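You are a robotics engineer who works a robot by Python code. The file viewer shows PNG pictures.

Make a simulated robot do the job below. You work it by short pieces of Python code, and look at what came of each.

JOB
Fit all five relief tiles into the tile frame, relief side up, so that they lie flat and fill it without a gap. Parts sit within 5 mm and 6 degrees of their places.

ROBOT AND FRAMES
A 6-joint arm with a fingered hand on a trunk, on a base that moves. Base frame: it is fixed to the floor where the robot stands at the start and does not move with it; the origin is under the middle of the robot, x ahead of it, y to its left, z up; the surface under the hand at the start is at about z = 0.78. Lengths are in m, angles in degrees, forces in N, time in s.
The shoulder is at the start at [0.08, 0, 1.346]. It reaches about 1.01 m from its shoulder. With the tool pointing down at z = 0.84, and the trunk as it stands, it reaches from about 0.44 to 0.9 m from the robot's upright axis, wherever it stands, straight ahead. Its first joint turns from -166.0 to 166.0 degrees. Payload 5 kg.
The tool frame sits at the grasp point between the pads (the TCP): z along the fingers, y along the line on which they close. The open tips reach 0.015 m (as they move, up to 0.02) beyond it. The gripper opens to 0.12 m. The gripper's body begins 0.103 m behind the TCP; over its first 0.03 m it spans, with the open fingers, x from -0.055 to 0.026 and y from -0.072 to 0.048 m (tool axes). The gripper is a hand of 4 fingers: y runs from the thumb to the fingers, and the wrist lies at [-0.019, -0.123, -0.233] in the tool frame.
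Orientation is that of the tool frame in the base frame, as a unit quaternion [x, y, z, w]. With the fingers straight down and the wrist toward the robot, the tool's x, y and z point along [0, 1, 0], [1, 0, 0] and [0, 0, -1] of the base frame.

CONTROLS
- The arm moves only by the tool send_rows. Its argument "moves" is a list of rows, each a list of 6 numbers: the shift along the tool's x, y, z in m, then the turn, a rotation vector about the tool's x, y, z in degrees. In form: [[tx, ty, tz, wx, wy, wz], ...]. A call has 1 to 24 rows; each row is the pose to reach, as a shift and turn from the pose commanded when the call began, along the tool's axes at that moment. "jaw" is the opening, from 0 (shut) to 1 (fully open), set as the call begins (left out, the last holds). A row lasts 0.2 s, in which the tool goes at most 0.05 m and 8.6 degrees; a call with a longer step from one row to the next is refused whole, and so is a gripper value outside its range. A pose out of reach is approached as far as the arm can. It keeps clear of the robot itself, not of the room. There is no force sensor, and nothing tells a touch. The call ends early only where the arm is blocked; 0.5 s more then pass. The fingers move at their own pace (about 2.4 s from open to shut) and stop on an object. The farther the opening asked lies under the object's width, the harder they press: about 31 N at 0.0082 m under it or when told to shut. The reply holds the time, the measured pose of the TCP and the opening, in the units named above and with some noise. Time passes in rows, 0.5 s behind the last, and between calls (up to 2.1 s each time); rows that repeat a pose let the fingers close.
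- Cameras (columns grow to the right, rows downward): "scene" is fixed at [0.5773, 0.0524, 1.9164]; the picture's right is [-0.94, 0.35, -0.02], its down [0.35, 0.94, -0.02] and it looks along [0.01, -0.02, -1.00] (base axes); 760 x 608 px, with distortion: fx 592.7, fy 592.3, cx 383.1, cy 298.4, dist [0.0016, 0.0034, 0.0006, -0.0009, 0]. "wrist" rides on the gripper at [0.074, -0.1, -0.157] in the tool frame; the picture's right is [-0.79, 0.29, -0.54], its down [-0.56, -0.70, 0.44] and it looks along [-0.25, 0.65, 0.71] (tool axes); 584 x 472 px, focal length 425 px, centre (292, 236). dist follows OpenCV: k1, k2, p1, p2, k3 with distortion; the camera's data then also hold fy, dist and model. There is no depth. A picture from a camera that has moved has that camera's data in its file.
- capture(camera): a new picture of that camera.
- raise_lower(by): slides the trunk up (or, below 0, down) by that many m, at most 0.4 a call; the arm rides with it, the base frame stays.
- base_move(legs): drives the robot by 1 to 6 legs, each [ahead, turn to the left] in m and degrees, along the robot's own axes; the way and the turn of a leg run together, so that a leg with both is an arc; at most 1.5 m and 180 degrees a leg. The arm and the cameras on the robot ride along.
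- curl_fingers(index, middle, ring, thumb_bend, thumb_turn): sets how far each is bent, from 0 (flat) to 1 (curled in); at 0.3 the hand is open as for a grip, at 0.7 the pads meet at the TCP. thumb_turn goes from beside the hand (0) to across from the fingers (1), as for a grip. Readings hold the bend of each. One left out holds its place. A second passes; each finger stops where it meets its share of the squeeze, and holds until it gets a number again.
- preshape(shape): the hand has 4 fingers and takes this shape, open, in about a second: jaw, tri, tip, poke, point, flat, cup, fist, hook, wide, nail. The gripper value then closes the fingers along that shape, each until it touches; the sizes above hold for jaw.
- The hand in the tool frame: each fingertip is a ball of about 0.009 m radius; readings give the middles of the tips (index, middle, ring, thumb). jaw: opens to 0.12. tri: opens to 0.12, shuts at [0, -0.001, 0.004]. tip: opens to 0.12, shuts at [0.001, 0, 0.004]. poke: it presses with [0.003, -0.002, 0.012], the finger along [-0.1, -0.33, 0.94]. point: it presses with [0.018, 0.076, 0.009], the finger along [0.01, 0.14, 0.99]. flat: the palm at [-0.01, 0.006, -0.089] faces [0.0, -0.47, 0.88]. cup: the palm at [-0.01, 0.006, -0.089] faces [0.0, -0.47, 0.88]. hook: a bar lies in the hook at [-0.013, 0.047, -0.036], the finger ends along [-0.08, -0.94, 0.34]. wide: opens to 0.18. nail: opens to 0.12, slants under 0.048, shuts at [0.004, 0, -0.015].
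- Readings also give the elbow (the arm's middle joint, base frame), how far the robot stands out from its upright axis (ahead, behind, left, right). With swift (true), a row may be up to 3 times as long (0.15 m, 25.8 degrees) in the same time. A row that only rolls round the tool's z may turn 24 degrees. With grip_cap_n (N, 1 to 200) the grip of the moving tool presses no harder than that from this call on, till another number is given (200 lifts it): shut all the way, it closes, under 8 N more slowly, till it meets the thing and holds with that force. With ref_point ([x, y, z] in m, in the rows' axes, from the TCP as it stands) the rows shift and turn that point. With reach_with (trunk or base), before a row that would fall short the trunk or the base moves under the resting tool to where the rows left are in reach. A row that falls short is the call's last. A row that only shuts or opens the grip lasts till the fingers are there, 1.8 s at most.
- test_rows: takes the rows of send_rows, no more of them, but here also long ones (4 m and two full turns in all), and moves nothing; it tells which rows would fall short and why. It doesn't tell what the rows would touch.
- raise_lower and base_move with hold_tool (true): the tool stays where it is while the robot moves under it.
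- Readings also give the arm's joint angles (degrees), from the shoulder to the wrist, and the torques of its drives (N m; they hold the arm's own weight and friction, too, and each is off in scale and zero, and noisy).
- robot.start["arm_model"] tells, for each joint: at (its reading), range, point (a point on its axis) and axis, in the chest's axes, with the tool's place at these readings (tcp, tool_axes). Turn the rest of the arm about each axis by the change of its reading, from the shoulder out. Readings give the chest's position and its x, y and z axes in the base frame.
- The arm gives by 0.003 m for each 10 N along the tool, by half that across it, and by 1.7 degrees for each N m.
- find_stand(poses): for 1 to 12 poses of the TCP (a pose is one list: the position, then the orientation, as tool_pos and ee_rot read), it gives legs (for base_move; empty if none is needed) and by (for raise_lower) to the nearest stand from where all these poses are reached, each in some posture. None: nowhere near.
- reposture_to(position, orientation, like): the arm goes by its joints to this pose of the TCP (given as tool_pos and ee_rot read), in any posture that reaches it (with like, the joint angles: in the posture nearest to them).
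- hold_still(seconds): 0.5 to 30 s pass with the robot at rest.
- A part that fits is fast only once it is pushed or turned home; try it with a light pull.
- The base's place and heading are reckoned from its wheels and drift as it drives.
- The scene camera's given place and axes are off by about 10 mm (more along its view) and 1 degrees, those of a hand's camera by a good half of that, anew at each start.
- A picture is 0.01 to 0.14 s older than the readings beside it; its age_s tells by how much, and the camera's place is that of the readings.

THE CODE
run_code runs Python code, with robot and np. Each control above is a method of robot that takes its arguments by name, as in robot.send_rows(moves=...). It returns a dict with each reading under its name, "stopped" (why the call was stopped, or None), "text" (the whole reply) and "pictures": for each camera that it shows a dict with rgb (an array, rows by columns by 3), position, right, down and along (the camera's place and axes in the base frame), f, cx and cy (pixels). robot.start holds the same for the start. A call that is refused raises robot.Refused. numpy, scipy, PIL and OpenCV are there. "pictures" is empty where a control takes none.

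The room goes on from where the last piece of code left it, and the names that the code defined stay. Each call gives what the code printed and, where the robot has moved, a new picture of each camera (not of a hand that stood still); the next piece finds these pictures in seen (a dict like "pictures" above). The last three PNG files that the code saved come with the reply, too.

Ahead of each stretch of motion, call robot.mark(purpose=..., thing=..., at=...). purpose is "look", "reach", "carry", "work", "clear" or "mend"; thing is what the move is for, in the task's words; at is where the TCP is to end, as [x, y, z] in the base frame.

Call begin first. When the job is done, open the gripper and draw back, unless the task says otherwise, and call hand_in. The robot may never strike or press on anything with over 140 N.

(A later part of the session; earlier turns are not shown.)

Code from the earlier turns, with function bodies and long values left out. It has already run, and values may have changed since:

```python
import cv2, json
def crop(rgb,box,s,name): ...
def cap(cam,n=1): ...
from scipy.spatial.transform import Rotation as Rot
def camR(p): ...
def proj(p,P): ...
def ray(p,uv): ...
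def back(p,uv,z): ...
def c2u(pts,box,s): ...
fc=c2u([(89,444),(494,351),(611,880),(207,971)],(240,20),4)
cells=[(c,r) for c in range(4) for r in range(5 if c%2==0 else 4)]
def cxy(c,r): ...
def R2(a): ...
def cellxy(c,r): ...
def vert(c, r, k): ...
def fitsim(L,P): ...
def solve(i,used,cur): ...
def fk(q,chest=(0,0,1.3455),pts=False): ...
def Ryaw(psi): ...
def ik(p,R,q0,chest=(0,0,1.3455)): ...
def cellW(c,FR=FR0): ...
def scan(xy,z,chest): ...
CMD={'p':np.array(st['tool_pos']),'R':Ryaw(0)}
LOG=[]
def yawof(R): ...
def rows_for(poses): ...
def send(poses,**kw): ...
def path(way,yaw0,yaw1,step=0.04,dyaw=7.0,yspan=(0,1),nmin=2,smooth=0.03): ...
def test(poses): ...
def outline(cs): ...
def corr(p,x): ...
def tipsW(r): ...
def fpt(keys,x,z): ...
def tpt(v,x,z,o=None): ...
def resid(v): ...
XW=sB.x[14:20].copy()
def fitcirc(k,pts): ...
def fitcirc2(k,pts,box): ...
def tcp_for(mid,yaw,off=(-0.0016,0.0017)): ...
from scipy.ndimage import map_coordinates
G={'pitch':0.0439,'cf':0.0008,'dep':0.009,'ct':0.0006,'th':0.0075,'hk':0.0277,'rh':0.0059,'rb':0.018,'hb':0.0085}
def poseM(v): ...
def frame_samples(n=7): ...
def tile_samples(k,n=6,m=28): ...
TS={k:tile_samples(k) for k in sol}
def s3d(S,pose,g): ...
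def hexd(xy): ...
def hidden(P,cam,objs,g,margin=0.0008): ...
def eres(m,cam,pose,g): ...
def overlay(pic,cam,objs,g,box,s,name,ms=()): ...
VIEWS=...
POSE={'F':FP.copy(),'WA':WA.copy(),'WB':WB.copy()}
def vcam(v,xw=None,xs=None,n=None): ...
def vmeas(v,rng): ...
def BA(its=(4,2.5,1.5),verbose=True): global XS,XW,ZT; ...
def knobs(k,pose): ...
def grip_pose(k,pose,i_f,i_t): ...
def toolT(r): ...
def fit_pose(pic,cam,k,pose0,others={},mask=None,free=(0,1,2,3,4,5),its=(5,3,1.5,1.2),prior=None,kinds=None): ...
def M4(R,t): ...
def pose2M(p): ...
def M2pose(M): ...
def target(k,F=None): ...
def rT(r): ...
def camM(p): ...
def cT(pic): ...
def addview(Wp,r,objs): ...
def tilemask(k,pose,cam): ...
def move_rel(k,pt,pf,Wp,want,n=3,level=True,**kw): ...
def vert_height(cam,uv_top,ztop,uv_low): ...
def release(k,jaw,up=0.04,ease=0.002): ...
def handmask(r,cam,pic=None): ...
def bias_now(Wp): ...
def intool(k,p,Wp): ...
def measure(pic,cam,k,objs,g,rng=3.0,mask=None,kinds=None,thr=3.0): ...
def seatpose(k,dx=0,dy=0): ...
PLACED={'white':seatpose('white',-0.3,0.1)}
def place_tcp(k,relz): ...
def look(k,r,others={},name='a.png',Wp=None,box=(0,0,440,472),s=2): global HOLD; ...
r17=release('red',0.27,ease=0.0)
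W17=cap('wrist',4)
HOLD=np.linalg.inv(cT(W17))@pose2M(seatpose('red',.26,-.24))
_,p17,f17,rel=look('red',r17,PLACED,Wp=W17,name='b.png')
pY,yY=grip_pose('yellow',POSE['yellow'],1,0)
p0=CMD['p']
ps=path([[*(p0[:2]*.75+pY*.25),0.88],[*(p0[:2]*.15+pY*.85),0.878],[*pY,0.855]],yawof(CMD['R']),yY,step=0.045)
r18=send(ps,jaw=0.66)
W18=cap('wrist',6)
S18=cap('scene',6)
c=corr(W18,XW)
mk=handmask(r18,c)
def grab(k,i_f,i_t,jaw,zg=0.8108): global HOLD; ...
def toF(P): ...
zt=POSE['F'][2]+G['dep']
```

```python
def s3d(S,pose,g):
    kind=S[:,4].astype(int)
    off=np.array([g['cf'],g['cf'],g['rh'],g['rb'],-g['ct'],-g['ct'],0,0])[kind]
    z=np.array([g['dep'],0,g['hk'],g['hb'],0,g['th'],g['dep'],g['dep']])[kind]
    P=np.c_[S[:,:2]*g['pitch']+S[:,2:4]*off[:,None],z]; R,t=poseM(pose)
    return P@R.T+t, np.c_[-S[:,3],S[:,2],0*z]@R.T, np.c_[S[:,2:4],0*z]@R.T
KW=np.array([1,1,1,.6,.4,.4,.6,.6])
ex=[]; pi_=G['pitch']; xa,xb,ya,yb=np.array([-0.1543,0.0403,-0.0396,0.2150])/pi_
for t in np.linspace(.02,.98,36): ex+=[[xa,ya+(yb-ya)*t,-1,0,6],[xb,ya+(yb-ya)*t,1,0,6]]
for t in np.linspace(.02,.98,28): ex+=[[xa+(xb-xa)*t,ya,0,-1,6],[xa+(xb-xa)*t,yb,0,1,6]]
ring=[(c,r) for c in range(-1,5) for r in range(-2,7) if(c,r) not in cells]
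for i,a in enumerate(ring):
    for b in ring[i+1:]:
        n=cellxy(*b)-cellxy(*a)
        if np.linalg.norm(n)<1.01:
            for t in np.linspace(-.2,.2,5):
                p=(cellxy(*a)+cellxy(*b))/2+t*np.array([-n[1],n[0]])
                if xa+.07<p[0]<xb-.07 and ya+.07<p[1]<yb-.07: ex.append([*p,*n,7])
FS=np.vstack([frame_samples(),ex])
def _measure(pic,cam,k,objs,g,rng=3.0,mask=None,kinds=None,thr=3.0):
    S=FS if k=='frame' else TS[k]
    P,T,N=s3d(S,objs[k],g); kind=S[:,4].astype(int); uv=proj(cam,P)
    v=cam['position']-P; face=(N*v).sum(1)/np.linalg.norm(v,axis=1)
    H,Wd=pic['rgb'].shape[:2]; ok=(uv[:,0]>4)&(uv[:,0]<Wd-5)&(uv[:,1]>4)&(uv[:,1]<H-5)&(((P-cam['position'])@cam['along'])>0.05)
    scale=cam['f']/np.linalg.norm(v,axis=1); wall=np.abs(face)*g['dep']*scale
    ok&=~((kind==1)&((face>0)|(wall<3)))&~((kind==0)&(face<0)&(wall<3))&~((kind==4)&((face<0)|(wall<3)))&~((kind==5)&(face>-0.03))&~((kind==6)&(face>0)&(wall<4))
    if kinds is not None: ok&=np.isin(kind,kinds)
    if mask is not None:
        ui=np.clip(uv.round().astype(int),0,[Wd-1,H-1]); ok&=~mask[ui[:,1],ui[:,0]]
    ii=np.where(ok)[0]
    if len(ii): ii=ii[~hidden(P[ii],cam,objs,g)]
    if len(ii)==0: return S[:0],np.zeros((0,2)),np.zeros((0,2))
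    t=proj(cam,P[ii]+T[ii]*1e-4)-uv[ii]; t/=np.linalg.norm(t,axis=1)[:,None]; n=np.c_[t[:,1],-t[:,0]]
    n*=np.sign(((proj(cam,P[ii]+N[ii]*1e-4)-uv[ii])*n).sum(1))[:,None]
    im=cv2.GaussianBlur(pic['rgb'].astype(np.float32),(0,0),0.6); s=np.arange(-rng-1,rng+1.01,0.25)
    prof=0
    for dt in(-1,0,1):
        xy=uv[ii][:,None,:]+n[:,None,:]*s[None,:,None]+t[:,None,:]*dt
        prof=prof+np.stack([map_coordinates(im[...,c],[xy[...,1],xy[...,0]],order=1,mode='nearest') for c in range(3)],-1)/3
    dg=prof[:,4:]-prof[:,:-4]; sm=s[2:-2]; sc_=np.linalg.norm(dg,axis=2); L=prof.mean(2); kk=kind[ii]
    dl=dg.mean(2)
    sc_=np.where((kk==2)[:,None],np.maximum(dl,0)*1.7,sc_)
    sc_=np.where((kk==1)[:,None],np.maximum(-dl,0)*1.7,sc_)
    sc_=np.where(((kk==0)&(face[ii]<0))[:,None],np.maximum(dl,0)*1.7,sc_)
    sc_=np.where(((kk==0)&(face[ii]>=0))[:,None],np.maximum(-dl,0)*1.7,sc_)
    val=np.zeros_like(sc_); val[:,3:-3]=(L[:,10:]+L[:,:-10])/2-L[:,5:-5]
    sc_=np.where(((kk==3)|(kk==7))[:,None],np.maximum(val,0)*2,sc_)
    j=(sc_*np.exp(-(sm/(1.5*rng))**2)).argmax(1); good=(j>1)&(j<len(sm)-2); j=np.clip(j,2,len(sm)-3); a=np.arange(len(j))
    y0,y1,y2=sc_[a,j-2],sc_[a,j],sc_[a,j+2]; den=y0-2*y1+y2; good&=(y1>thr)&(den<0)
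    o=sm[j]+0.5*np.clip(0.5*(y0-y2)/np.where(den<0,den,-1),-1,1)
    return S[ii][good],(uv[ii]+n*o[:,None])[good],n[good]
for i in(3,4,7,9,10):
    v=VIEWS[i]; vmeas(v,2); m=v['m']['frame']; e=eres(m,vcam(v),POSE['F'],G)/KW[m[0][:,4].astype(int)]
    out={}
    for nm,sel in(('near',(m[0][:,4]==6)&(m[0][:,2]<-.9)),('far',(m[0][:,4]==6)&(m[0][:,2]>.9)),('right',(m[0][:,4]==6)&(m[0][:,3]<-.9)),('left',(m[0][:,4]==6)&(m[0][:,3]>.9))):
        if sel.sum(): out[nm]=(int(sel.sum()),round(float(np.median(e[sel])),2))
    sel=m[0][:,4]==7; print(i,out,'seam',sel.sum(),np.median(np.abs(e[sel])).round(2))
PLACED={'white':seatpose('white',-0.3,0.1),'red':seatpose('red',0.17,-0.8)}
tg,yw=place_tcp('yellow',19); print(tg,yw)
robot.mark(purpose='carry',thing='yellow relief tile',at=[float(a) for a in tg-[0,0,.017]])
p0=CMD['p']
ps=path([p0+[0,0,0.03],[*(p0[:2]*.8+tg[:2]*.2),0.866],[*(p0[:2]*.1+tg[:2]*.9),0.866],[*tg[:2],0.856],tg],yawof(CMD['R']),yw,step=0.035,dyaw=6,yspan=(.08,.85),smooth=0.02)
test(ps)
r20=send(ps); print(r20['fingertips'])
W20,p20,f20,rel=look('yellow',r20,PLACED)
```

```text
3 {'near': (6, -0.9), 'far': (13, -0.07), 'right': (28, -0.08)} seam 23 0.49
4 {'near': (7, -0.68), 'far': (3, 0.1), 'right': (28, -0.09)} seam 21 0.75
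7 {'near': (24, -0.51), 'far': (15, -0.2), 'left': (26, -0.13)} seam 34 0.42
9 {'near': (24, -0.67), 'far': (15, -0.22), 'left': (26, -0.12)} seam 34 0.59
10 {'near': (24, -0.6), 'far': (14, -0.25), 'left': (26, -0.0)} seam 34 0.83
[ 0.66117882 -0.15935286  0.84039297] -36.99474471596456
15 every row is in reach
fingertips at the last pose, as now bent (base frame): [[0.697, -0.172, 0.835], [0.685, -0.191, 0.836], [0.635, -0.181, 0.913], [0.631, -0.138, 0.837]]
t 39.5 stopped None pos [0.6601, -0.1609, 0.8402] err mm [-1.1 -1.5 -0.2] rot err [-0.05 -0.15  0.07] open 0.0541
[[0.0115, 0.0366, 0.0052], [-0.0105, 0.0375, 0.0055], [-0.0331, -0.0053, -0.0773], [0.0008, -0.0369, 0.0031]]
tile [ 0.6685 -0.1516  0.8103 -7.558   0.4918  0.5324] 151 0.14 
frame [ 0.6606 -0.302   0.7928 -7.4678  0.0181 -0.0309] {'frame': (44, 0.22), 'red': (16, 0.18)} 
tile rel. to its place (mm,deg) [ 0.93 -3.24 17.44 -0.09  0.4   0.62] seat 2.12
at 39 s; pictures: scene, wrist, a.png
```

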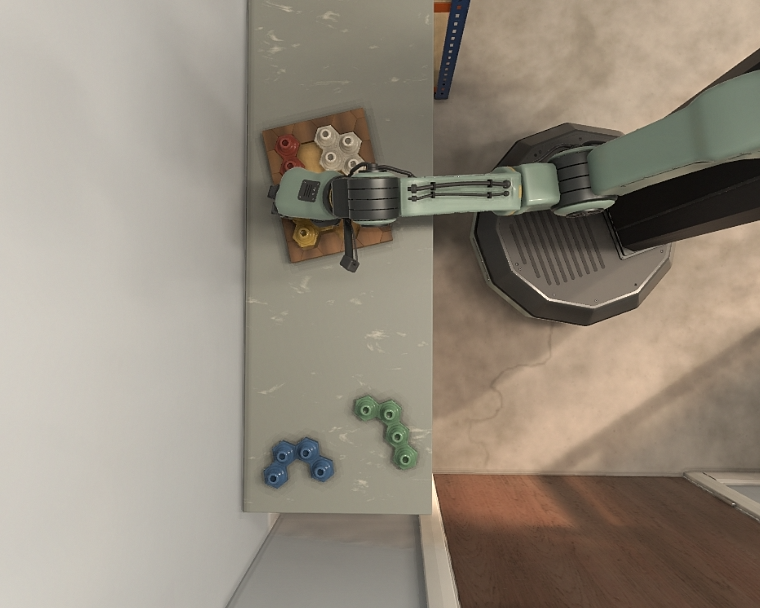

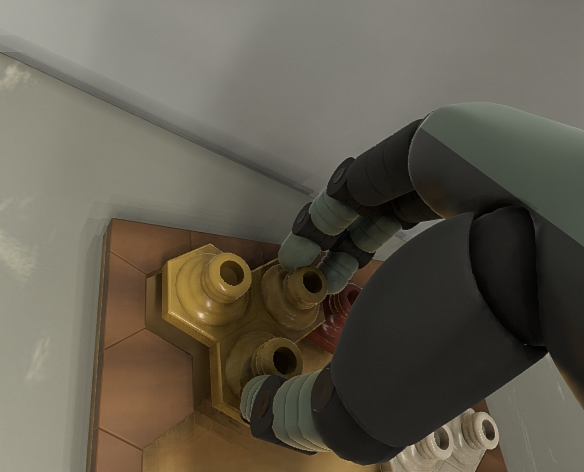

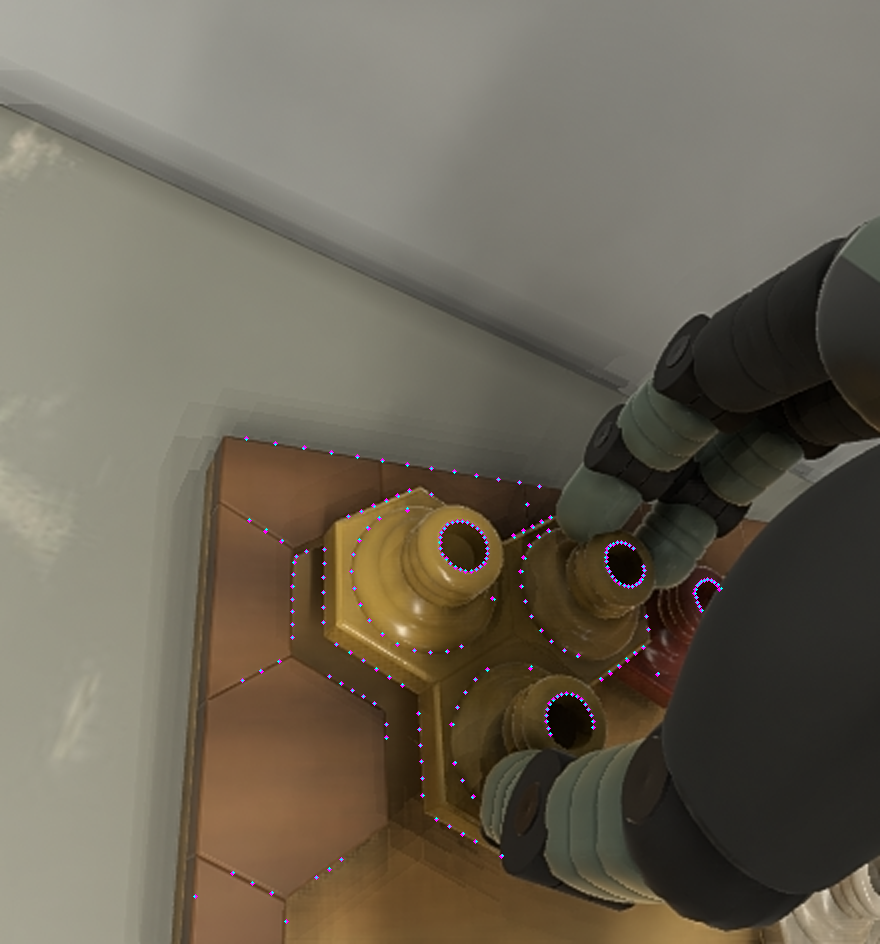

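```python
# learn a normal offset for each seam / outer edge from the well-fitted earlier views
acc={}
for i in(3,4,5,7,9,10):
    v=VIEWS[i]; vmeas(v,3); S,q,n=v['m']['frame']; cam=vcam(v)
    Pq=toF(back(cam,q,POSE['F'][2]+G['dep']))[:,:2]
    for s_,p_ in zip(S,Pq):
        if s_[4]>=6:
            key=(int(s_[4]),round(s_[2],2),round(s_[3],2),round(float(s_[:2]@s_[2:4]),2))
            key=key+((round(float(s_[:2]@[-s_[3],s_[2]])/1.732-0.25),) if s_[4]==7 else ())
            acc.setdefault(key,[]).append(float((p_-s_[:2]*G['pitch'])@s_[2:4]))
for k_,a in sorted(acc.items()): print(k_,len(a),round(np.median(a)*1e3,2),round(np.std(a)*1e3,2))
crop(np.clip(W20['rgb']*1.8,0,255).astype(np.uint8),(80,200,360,472),4,'a.png')
```

```text
(6, np.float64(-1.0), np.float64(0.0), 3.52) 85 0.27 0.11
(6, np.float64(0.0), np.float64(-1.0), 0.9) 56 0.05 0.16
(6, np.float64(0.0), np.float64(1.0), 4.9) 78 0.05 0.15
(6, np.float64(1.0), np.float64(0.0), 0.92) 60 0.26 0.16
(7, np.float64(-0.87), np.float64(-0.5), -2.0, -3) 6 0.17 1.88
(7, np.float64(-0.87), np.float64(-0.5), -0.5, -3) 9 1.03 1.04
(7, np.float64(-0.87), np.float64(-0.5), 0.0, 0) 4 1.4 1.32
(7, np.float64(-0.87), np.float64(-0.5), 0.5, -3) 15 0.52 0.06
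(7, np.float64(-0.87), np.float64(-0.5), 1.5, 0) 8 -0.79 0.74
(7, np.float64(-0.87), np.float64(-0.5), 3.0, -1) 6 0.25 0.12
(7, np.float64(-0.87), np.float64(0.5), -0.0, 0) 8 0.95 0.2
(7, np.float64(-0.87), np.float64(0.5), 1.5, 1) 9 0.11 0.31
(7, np.float64(-0.87), np.float64(0.5), 2.0, -3) 9 -0.39 0.24
(7, np.float64(-0.87), np.float64(0.5), 2.5, 1) 15 0.47 0.1
(7, np.float64(-0.87), np.float64(0.5), 3.5, -2) 9 0.03 0.15
(7, np.float64(-0.87), np.float64(0.5), 5.0, -2) 9 0.16 0.06
(7, np.float64(0.0), np.float64(1.0), -0.5, 2) 4 0.23 0.06
(7, np.float64(0.0), np.float64(1.0), 0.0, -1) 2 -0.3 0.05
(7, np.float64(0.0), np.float64(1.0), 0.5, 2) 5 0.23 0.07
(7, np.float64(0.0), np.float64(1.0), 1.0, -1) 2 0.25 0.03
(7, np.float64(0.0), np.float64(1.0), 1.5, 2) 5 0.23 0.03
(7, np.float64(0.0), np.float64(1.0), 2.5, 2) 6 0.12 0.04
(7, np.float64(0.0), np.float64(1.0), 3.0, -1) 6 -0.07 0.08
(7, np.float64(0.0), np.float64(1.0), 3.5, 2) 6 0.13 0.08
(7, np.float64(0.0), np.float64(1.0), 4.0, -1) 6 0.56 0.19
(7, np.float64(0.0), np.float64(1.0), 4.5, 2) 4 -0.61 0.25
at 39 s; pictures: a.png
```

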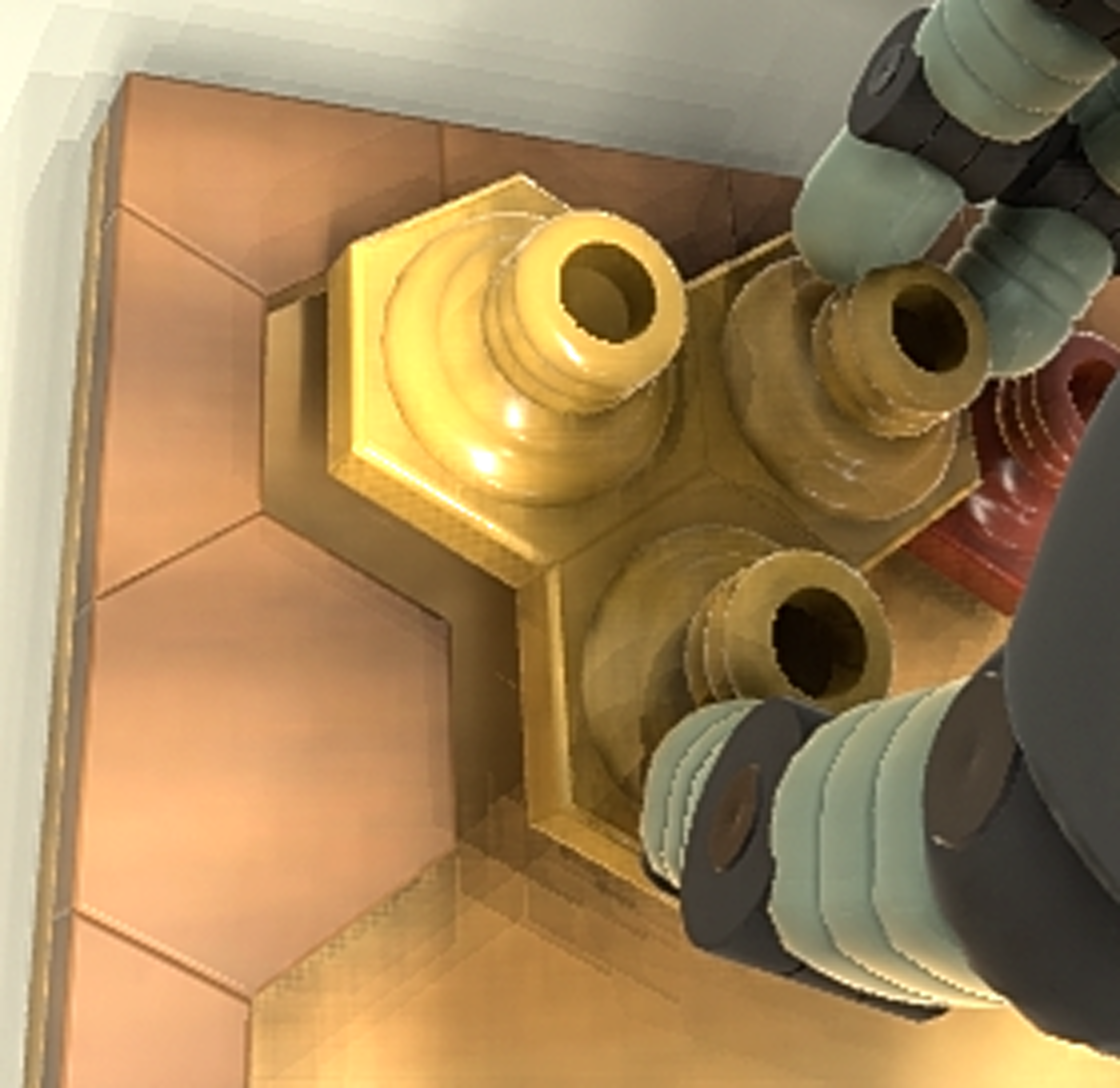

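```python
sel=(FS[:,4]==6)&(np.abs(FS[:,2])>.9); FS[sel,0]+=FS[sel,2]*0.00026/G['pitch']
_hm2=handmask
def handmask(r,cam,pic=None):
    m=_hm2(r,cam).astype(np.uint8)
    keep=np.zeros_like(m); cv2.fillPoly(keep,[np.array([(395,472),(420,452),(490,405),(548,360),(584,435),(584,472)])],1)
    m[keep>0]=0
    if r.get('heldmask') is not None: m|=r['heldmask']
    return m.astype(bool)
W20,p20,f20,rel=look('yellow',r20,PLACED,Wp=W20,name='b.png',box=(0,150,584,472))
r21=move_rel('yellow',p20,f20,W20,(-0.2,0.0,13.5,0),n=3)
W21,p21,f21,rel=look('yellow',r21,PLACED,box=(0,150,584,472))
```

```text
tile [ 0.6685 -0.1516  0.8103 -7.5581  0.4915  0.5326] 151 0.13 
frame [ 0.6609 -0.3022  0.7922 -7.4176  0.0307 -0.0326] {'frame': (50, 0.18), 'white': (55, 0.1), 'red': (17, 0.3)} 
tile rel. to its place (mm,deg) [ 0.75 -3.09 17.96 -0.14  0.38  0.62] seat 2.12
move [-0.81  3.41 -4.47] [-0.46 -0.57  0.14]
t 40.3 stopped None pos [0.6599, -0.156, 0.836] err mm [-0.5 -0.1  0.1] rot err [ 0.25  0.21 -0.07] open 0.0541
tile [ 0.6676 -0.1455  0.806  -7.608   0.1528  0.1518] 151 0.12 
frame [ 6.606e-01 -3.022e-01  7.915e-01 -7.583e+00  2.800e-03 -4.530e-02] {'frame': (30, 0.08), 'white': (58, 0.16), 'red': (7, 0.31)} 
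tile rel. to its place (mm,deg) [-1.05  2.77 14.5  -0.02  0.12  0.22] seat 2.12
at 40 s; pictures: scene, wrist, b.png, a.png
```

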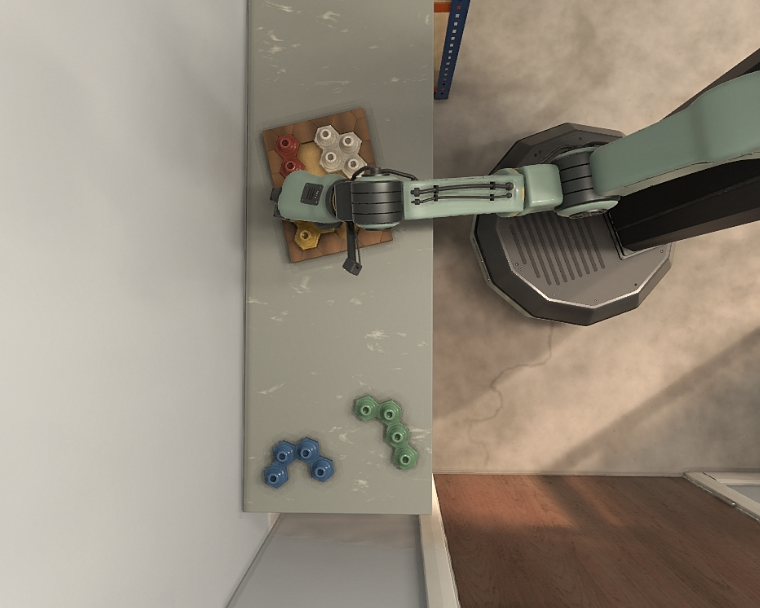

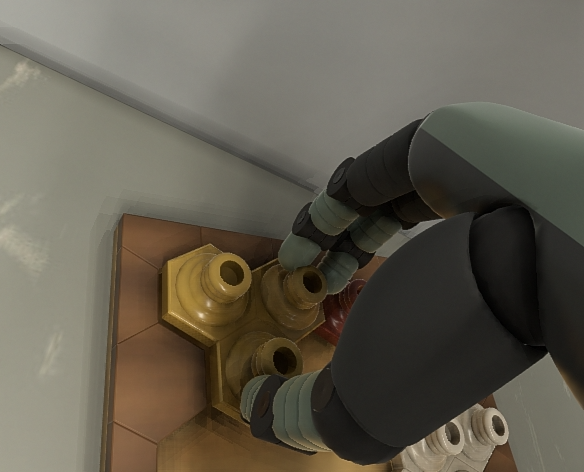

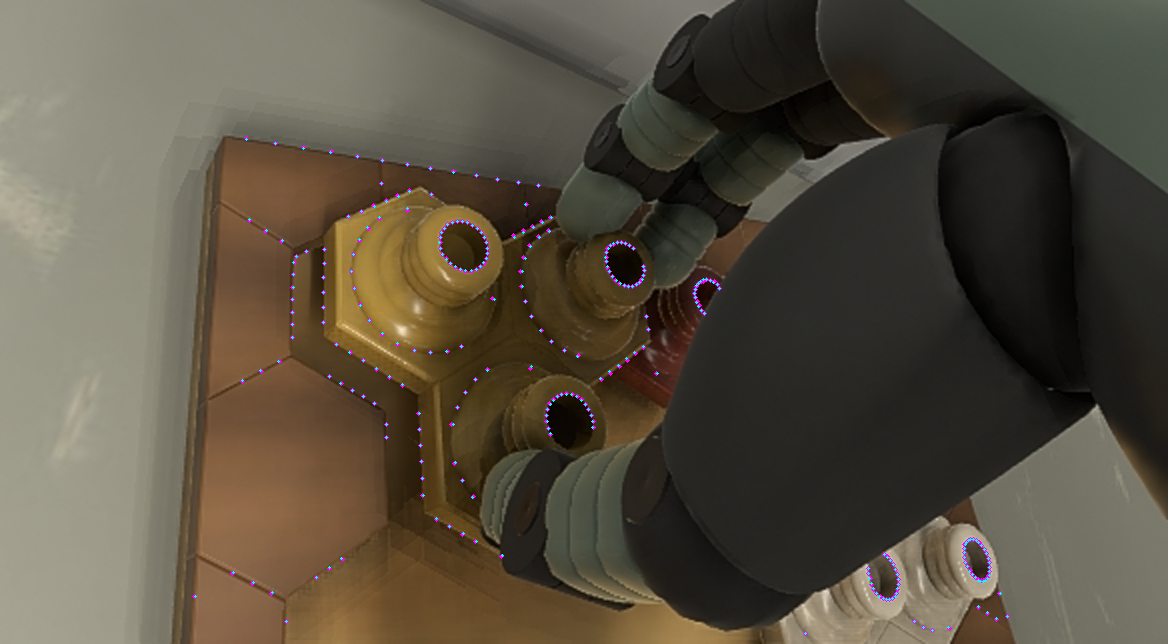

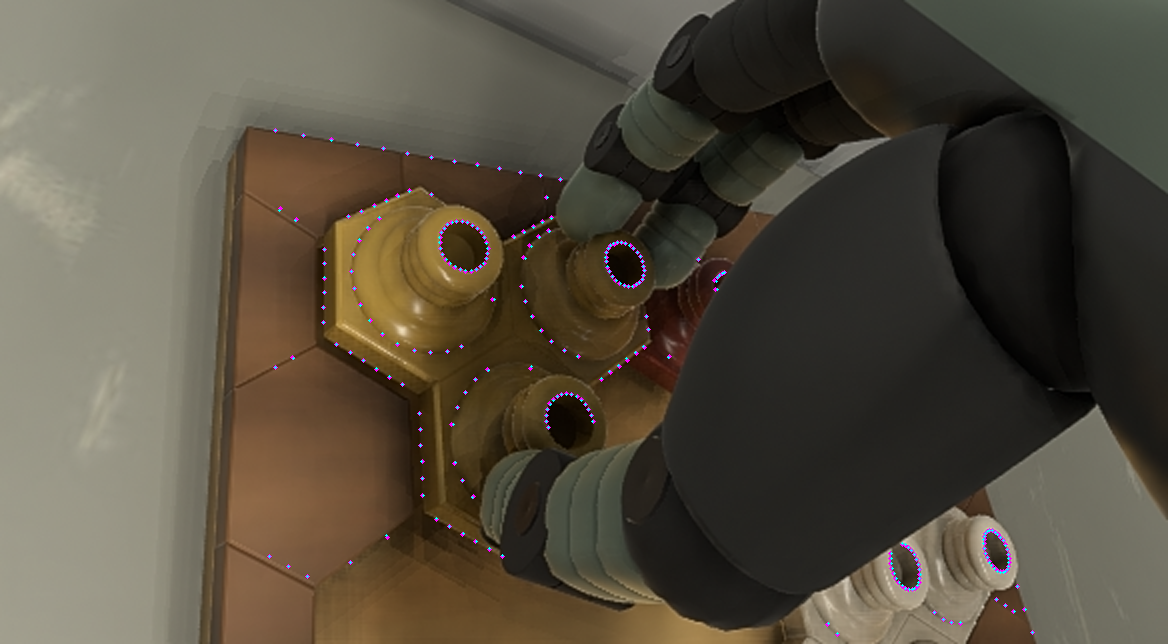

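```python
for cmd,r in LOG:
    print(r['time'],((np.array(r['tool_pos'])-cmd['p'])*1e3).round(1),((fk(r['joint angles'],r['chest position'])[:3,3]-cmd['p'])*1e3).round(1),r['joint torques'][0],r['chest position'])
def move_rel(k,pt,pf,Wp,want,n=3,lat=1.0,**kw):
    D=target(k,pf)@pose2M(np.array([want[0]/1e3,want[1]/1e3,want[2]/1e3,want[3],0,0]))@np.linalg.inv(pose2M(pt))
    Tn=cT(Wp); T1=D@Tn; dp=T1[:3,3]-Tn[:3,3]; rv=Rot.from_matrix(D[:3,:3]).as_rotvec()
    print('move',(dp*1e3).round(2),np.degrees(rv).round(2))
    ps=[]
    for i in range(1,n+1):
        u=np.sin(i/n*np.pi/2); ul=np.sin(min(1,i/n/lat)*np.pi/2)
        ps.append((CMD['p']+dp*[ul,ul,u],Rot.from_rotvec(rv*ul).as_matrix()@CMD['R']))
    return send(ps,**kw)
r22=move_rel('yellow',p21,f21,W21,(-0.3,0.3,13.0,0),n=5)
W22,p22,f22,rel=look('yellow',r22,PLACED,box=(0,150,584,472))
```

```text
2.5 [-1.4 -0.8 -1.2] [-2.5 -1.  -1.7] 0.63 [-0.0008, 0.0001, 1.3455]
5.0 [-0.7 -0.2 -1.3] [-1.5 -0.7  0.5] 1.44 [-0.0008, 0.0, 1.3455]
6.9 [-0.7 -1.  -1. ] [-0.1 -0.5  0. ] 0.92 [-0.0009, 0.0, 1.3455]
8.2 [-0.4  0.1 -0.8] [-1.6 -0.3 -1.3] 1.08 [-0.0008, 0.0, 1.3455]
9.3 [ 0.1 -1.4  0.4] [-0.6 -1.2  0.5] 0.92 [-0.0005, -0.0002, 1.3455]
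11.7 [ 0.8 -0.   0.2] [-0.3 -0.2  0.2] 0.89 [-0.0004, 0.0001, 1.3455]
12.9 [-1.2 -0.8  0.3] [-0.7 -0.8 -0.2] 0.98 [-0.0005, -0.0002, 1.3455]
13.9 [-0.1 -2.   2.8] [-1.5 -0.6  1.7] 1.78 [-0.0011, 0.0003, 1.3456]
15.5 [-0.1  0.8 -0. ] [-1.9  0.9 -0.1] 1.23 [-0.0008, 0.0, 1.3455]
17.8 [-0.7  0.2  0.6] [-2.   0.8  0.4] 1.7 [-0.0006, 0.0003, 1.3455]
19.1 [-0.3 -2.3  0.6] [-0.8 -1.4  0.3] 0.59 [-0.0007, 0.0002, 1.3455]
21.4 [-0.1 -2.   1. ] [-1.1 -1.   0.3] 0.5 [-0.0008, 0.0001, 1.3455]
25.3 [ 0.7  0.5 -0.3] [ 0.3 -0.5 -0.3] 1.5 [-0.0005, 0.0, 1.3455]
26.1 [ 1.2 -0.5  1.3] [-0.8 -0.5 -0. ] 0.75 [-0.0006, -0.0001, 1.3455]
27.0 [-1.  -0.4 -0.7] [-1.2 -0.4 -1.2] 0.79 [-0.0006, 0.0, 1.3455]
27.9 [-0.3 -0.7  0. ] [-0.6 -0.8  0.9] 1.03 [-0.0006, 0.0001, 1.3455]
30.6 [-0.2 -2.4 -1.3] [-2.  -1.1 -0.9] 1.09 [-0.0008, 0.0, 1.3455]
33.1 [-1.   1.3  0.5] [-1.9  1.1 -0.4] 1.86 [-0.0008, 0.0002, 1.3455]
34.4 [-1.   0.1 -0.1] [-1.9 -0.2 -0.3] 1.25 [-0.0006, 0.0003, 1.3455]
35.9 [-0.9 -1.9  2.6] [-2.   0.1  0. ] 1.29 [-0.0008, 0.0002, 1.3455]
39.5 [-1.1 -1.5 -0.2] [-0.9 -1.3 -0.4] 1.28 [-0.0006, 0.0, 1.3455]
40.3 [-0.5 -0.1  0.1] [-1.7 -0.8 -1.2] 1.45 [-0.0004, 0.0, 1.3455]
move [ 0.32 -2.48 -1.51] [-0.15 -0.2   0.02]
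t 41.5 stopped None pos [0.6605, -0.1598, 0.8329] err mm [-0.2 -1.4 -1.5] rot err [-0.06  0.05 -0.04] open 0.0541
tile [ 0.6695 -0.149   0.8047 -7.6345 -0.3286 -0.0672] 151 0.13 
frame [ 6.6140e-01 -3.0120e-01  7.9210e-01 -7.4158e+00 -3.3000e-03 -2.2400e-02] {'frame': (45, 0.21), 'white': (61, 0.13), 'red': (10, 0.67)} 
tile rel. to its place (mm,deg) [ 1.   -1.46 12.6  -0.22 -0.32 -0.09] seat 2.12
at 42 s; pictures: scene, wrist, a.png
```

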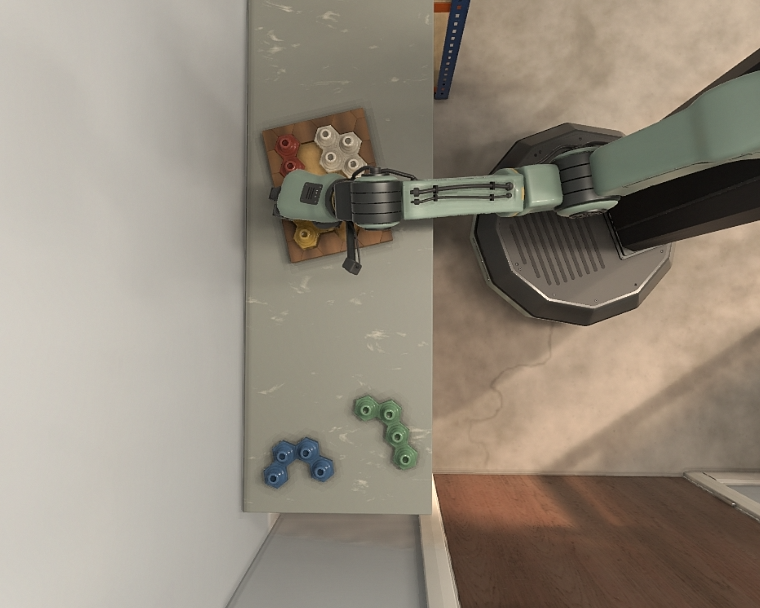

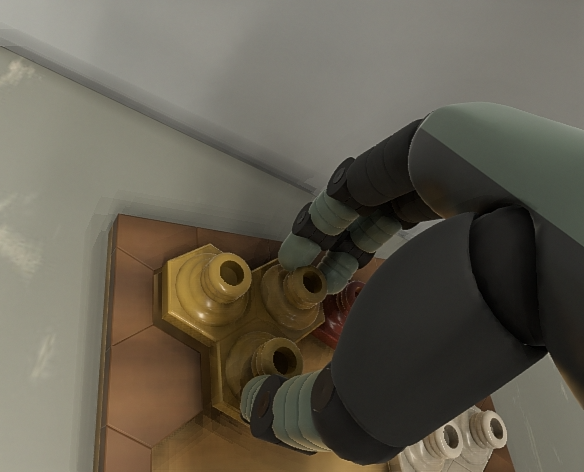

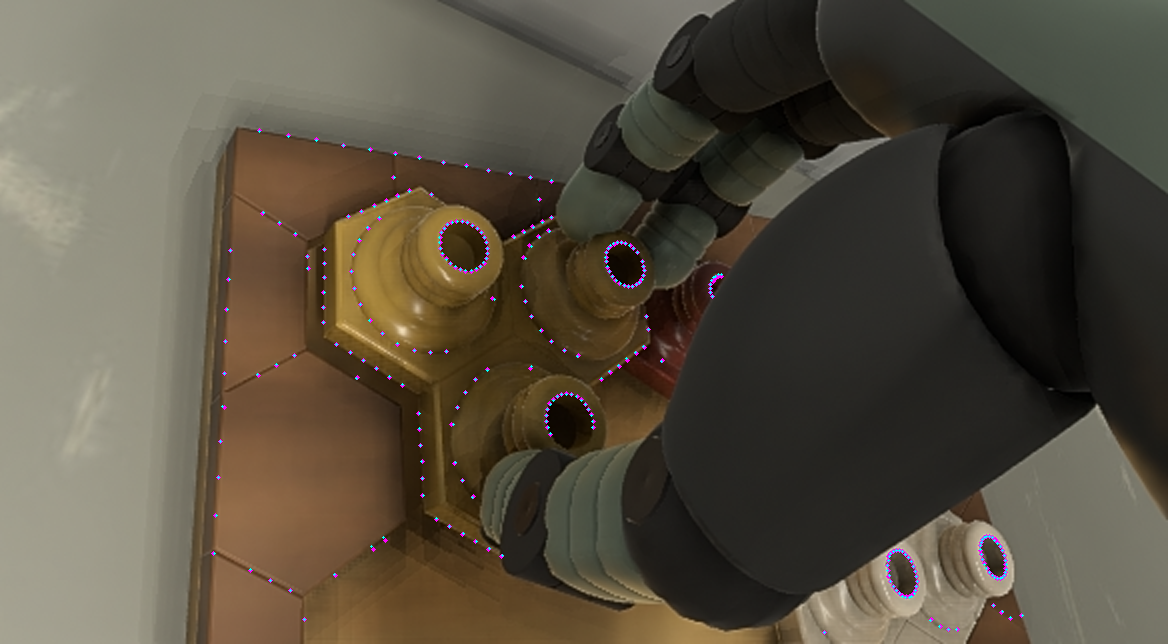

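```python
def nudge(d,n=3,lat=0.5,dyaw=0,**kw):
    """shift by d (mm, frame axes), no tilt change"""
    dp=np.r_[R2(POSE['F'][3])@np.array(d[:2]),d[2]]/1e3; ps=[]
    for i in range(1,n+1):
        u=(1-np.cos(i/n*np.pi))/2; ul=np.sin(min(1,i/n/lat)*np.pi/2)
        ps.append((CMD['p']+dp*[ul,ul,u],Rot.from_euler('z',dyaw*ul,degrees=True).as_matrix()@CMD['R']))
    return send(ps,**kw)
r23=nudge((-0.8,0.3,-6),n=4)
W23,p23,f23,rel=look('yellow',r23,PLACED,box=(0,150,584,472)); print(r23['joint torques'],r22['joint torques'])
```

```text
t 42.6 stopped None pos [0.6608, -0.1574, 0.8285] err mm [0.9 0.6 0.1] rot err [-0.06  0.05 -0.04] open 0.054
tile [ 0.6689 -0.1486  0.798  -7.1982 -0.3717  0.7348] 135 0.14 
frame [ 0.6622 -0.301   0.7915 -7.492   0.008  -0.0276] {'frame': (45, 0.2), 'white': (62, 0.08), 'red': (3, 0.89)} 
tile rel. to its place (mm,deg) [-0.61 -1.52  6.47  0.29 -0.48  0.71] seat 2.12
[1.26, 17.51, -0.05, 8.62, -0.75, 1.9, -0.1] [1.86, 19.01, 0.13, 7.47, -0.69, 1.8, -0.14]
at 43 s; pictures: scene, wrist, a.png
```

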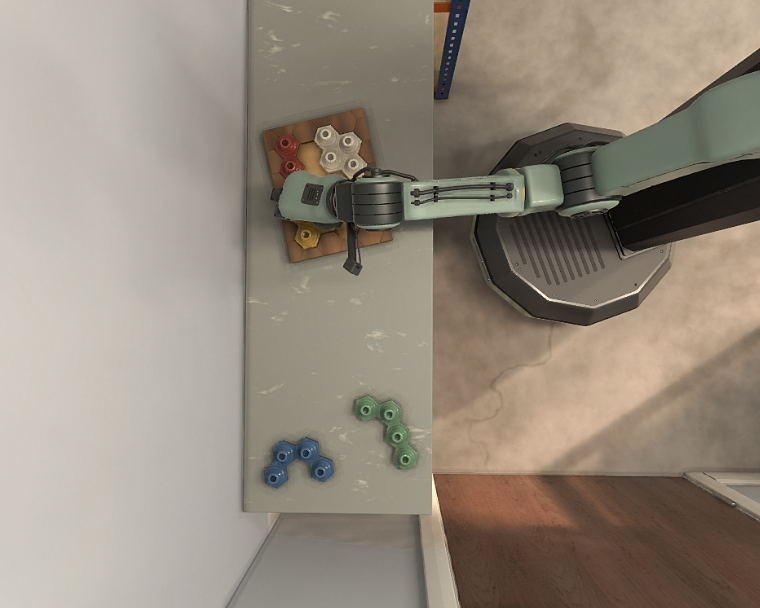

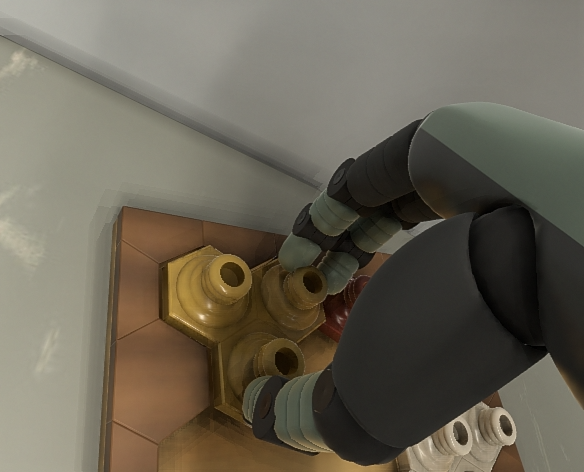

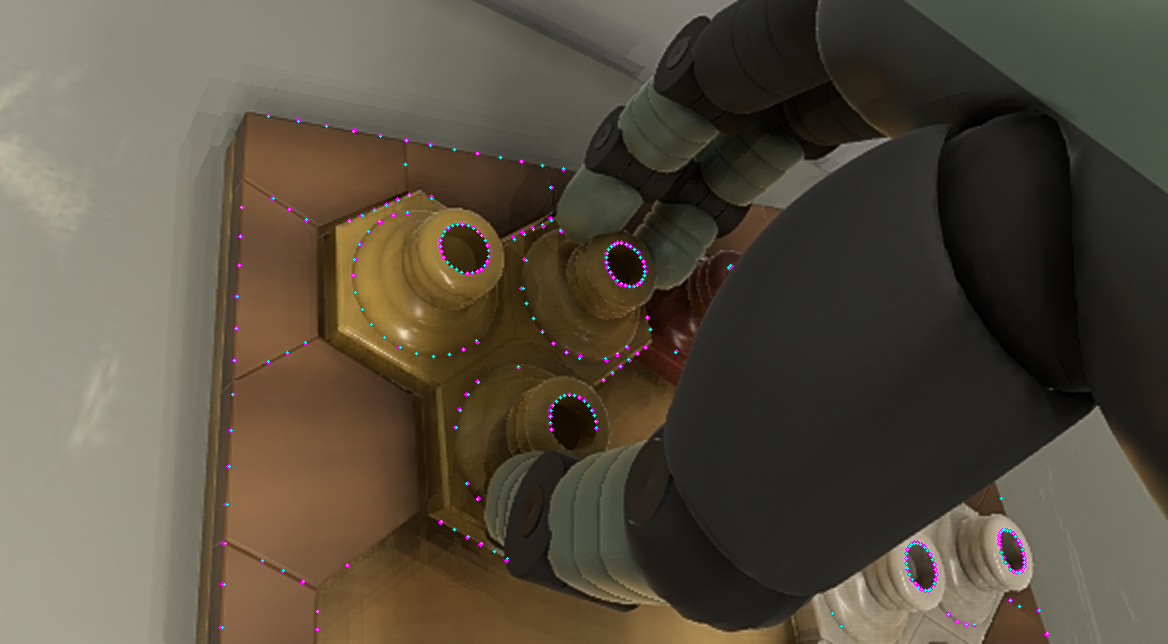

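```python
r24=nudge((0.8,1.5,-4.7),n=3,lat=1.0)
W24,p24,f24,rel=look('yellow',r24,PLACED,box=(0,150,584,472)); print(r24['joint torques'],r24['fingertips']); print(intool('yellow',p24,W24))
```

```text
t 43.8 stopped None pos [0.6606, -0.1564, 0.8236] err mm [-0.3  0.2 -0.1] rot err [-0.06  0.05 -0.04] open 0.054
tile [ 6.6840e-01 -1.4800e-01  7.9500e-01 -7.1455e+00 -5.2000e-03  2.4080e-01] 132 0.14 
frame [ 0.6611 -0.3021  0.7928 -7.4317 -0.0177  0.0219] {'frame': (43, 0.17), 'white': (63, 0.09), 'red': (1, 0.3)} 
tile rel. to its place (mm,deg) [-0.05  0.24  2.23  0.29 -0.02  0.22] seat 2.12
[1.63, 16.55, -0.09, 8.0, -0.69, 1.49, -0.18] [[0.012, 0.0362, 0.0043], [-0.012, 0.0377, 0.0054], [-0.0331, -0.0053, -0.0773], [-0.0001, -0.0366, 0.0036]]
[[ -0.7 -20.6   0.2]
 [ -0.9  23.2   1.1]
 [ 37.2   1.5   0.7]]
at 44 s; pictures: scene, wrist, a.png
```

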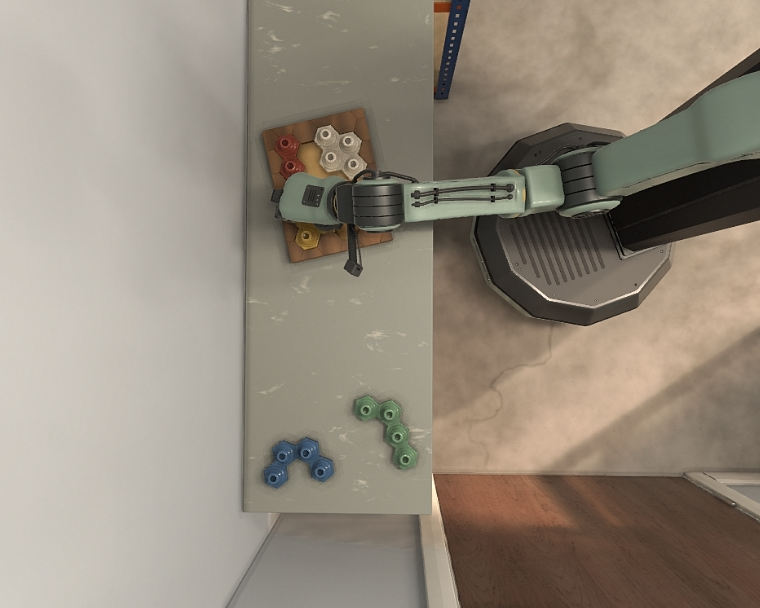

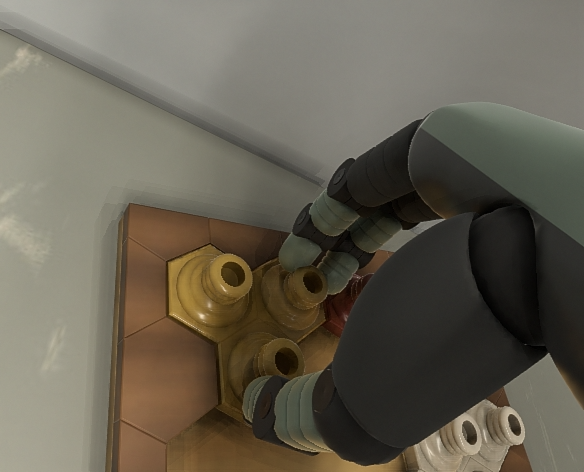

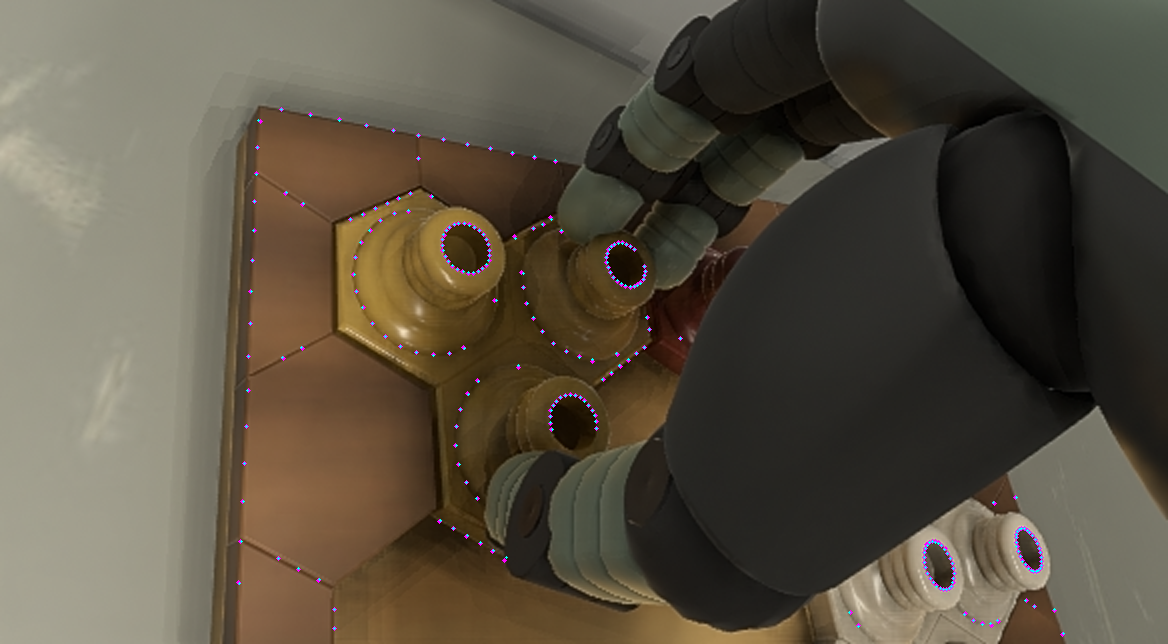

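```python
def ikpath(poses,q0,ch):
    q=np.array(q0,float); out=[]
    for p,R in poses:
        q,e=ik(p,R,q,(0,0,ch)); out.append(np.r_[q,e*1e3])
    return np.array(out)
def sweep(p0,y0,p1,y1,n=12): return [(np.array(p0)*(1-u)+np.array(p1)*u,Ryaw(y0+(y1-y0)*u)) for u in np.linspace(0,1,n)]
np.set_printoptions(linewidth=160,suppress=True)
q0=r24['joint angles']
for k,i_f,i_t,dy in(('blue',1,2,0),('green',2,1,0)):
    pp,yp=grip_pose(k,POSE[k],i_f,i_t); pl,yl=grip_pose(k,seatpose(k),i_f,i_t); print(k,pp,yp,pl,yl)
    for ch in(1.29,1.3455,1.39):
        a=ikpath(sweep([0.66,-0.15,0.86],-37,[*pp,0.86],yp)+[(np.r_[pp,0.811],Ryaw(yp))],q0,ch)
        b=ikpath(sweep([*pp,0.868],yp,[*pl,0.868],yl)+[(np.r_[pl,0.823],Ryaw(yl))],a[-2,:7],ch)
        print(ch,'pick',a[-2:].round(0).tolist(),'\n     place',b[-2:].round(0).tolist(),'min j6',b[:,5].min().round(),'maxerr',b[:,7].max().round(1))
```

```text
blue [0.84411951 0.24240274] -12.079524826041068 [ 0.56631199 -0.15726836] -97.52770227283062
1.29 pick [[-21.0, 52.0, 0.0, 48.0, -21.0, -69.0, 35.0, 0.0], [-21.0, 52.0, 0.0, 40.0, -22.0, -62.0, 39.0, 0.0]] 
     place [[4.0, 19.0, 0.0, 107.0, -44.0, -115.0, 69.0, 105.0], [4.0, 19.0, 0.0, 101.0, -42.0, -115.0, 73.0, 14.0]] min j6 -115.0 maxerr 105.0
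1.3455 pick [[-21.0, 52.0, 0.0, 38.0, -22.0, -60.0, 39.0, 0.0], [-21.0, 58.0, 0.0, 18.0, -27.0, -47.0, 47.0, 0.0]] 
     place [[4.0, 19.0, 0.0, 100.0, -41.0, -115.0, 74.0, 0.0], [4.0, 17.0, 0.0, 95.0, -39.0, -109.0, 79.0, 0.0]] min j6 -115.0 maxerr 0.0
1.39 pick [[-21.0, 57.0, 0.0, 22.0, -26.0, -49.0, 45.0, 0.0], [-21.0, 57.0, 0.0, 12.0, -31.0, -39.0, 52.0, 70.0]] 
     place [[4.0, 17.0, 0.0, 95.0, -40.0, -109.0, 79.0, 0.0], [4.0, 15.0, 0.0, 89.0, -38.0, -104.0, 84.0, 0.0]] min j6 -109.0 maxerr 0.0
green [0.65433044 0.25345116] 89.47158807511258 [ 0.63585984 -0.21068774] -97.52770227283048
1.29 pick [[-12.0, 38.0, 0.0, 76.0, 37.0, -101.0, -66.0, 0.0], [-12.0, 36.0, 0.0, 71.0, 36.0, -96.0, -70.0, 0.0]] 
     place [[9.0, 32.0, 0.0, 89.0, -41.0, -113.0, 70.0, 0.0], [9.0, 29.0, 0.0, 85.0, -39.0, -108.0, 74.0, 0.0]] min j6 -113.0 maxerr 0.0
1.3455 pick [[-12.0, 36.0, 0.0, 70.0, 36.0, -95.0, -70.0, 0.0], [-12.0, 35.0, 0.0, 63.0, 36.0, -89.0, -75.0, 0.0]] 
     place [[9.0, 29.0, 0.0, 83.0, -39.0, -107.0, 75.0, 0.0], [9.0, 27.0, 0.0, 78.0, -38.0, -102.0, 79.0, 0.0]] min j6 -107.0 maxerr 0.0
1.39 pick [[-12.0, 35.0, 0.0, 64.0, 36.0, -89.0, -74.0, 0.0], [-12.0, 35.0, 0.0, 55.0, 36.0, -83.0, -79.0, 0.0]] 
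     place [[9.0, 27.0, 0.0, 78.0, -38.0, -102.0, 79.0, 0.0], [9.0, 27.0, 0.0, 72.0, -37.0, -96.0, 84.0, 0.0]] min j6 -102.0 maxerr 0.0
at 44 s; pictures: none, as the robot has not moved
```

```python
r25=release('yellow',0.61,ease=0.0005)
W25=cap('wrist',4)
HOLD=np.linalg.inv(cT(W25))@pose2M(seatpose('yellow'))
_,p25,f25,rel=look('yellow',r25,PLACED,Wp=W25,name='b.png',box=(0,150,584,472))
PLACED['yellow']=seatpose('yellow',rel[0]*1e3,rel[1]*1e3)
pB,yB=grip_pose('blue',POSE['blue'],1,2)
p0=CMD['p']
ps=path([[*(p0[:2]*.75+pB*.25),0.88],[*(p0[:2]*.15+pB*.85),0.878],[*pB,0.852]],yawof(CMD['R']),yB,step=0.045)
rt=robot.test_rows(moves=[[float(x) for x in r] for r in rows_for(ps+[(np.r_[pB,0.8108],Ryaw(yB))])]); print(rt['text'])
if 'every row is in reach' in rt['text']:
    robot.mark(purpose='reach',thing='blue relief tile',at=[*map(float,pB),0.811])
    r26=send(ps,jaw=0.66); print(r26['joint angles'],r26['chest position'])
    W26=cap('wrist',6); S26=cap('scene',6)
    crop(S26['rgb'],(250,95,405,275),5,'a.png')
```

```text
t 46.5 stopped None pos [0.6613, -0.1573, 0.8657] err mm [ 0.4 -0.7  1.5] rot err [-0.06  0.05 -0.04] open 0.0741
tile [ 0.6685 -0.1477  0.7946 -7.2304 -0.2134  0.2893] 162 0.12 
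frame [ 0.6611 -0.3018  0.7924 -7.5209  0.0079 -0.0166] {'frame': (53, 0.19), 'white': (33, 0.39), 'red': (41, 0.23)} 
tile rel. to its place (mm,deg) [-0.21  0.31  2.18  0.29 -0.26  0.27] seat 2.12
every row is in reach
fingertips at the last pose, as now bent (base frame): [[0.891, 0.243, 0.806], [0.886, 0.222, 0.806], [0.829, 0.211, 0.877], [0.798, 0.252, 0.807]]
t 49.4 stopped None pos [0.8448, 0.2418, 0.8516] err mm [ 0.7 -0.6 -0.4] rot err [-0.29  0.36  0.15] open 0.0788
[-21.2, 52.9, 0.0, 36.1, -22.5, -59.1, 39.5] [-0.0007, 0.0003, 1.3455]
at 49 s; pictures: scene, wrist, b.png, a.png
```

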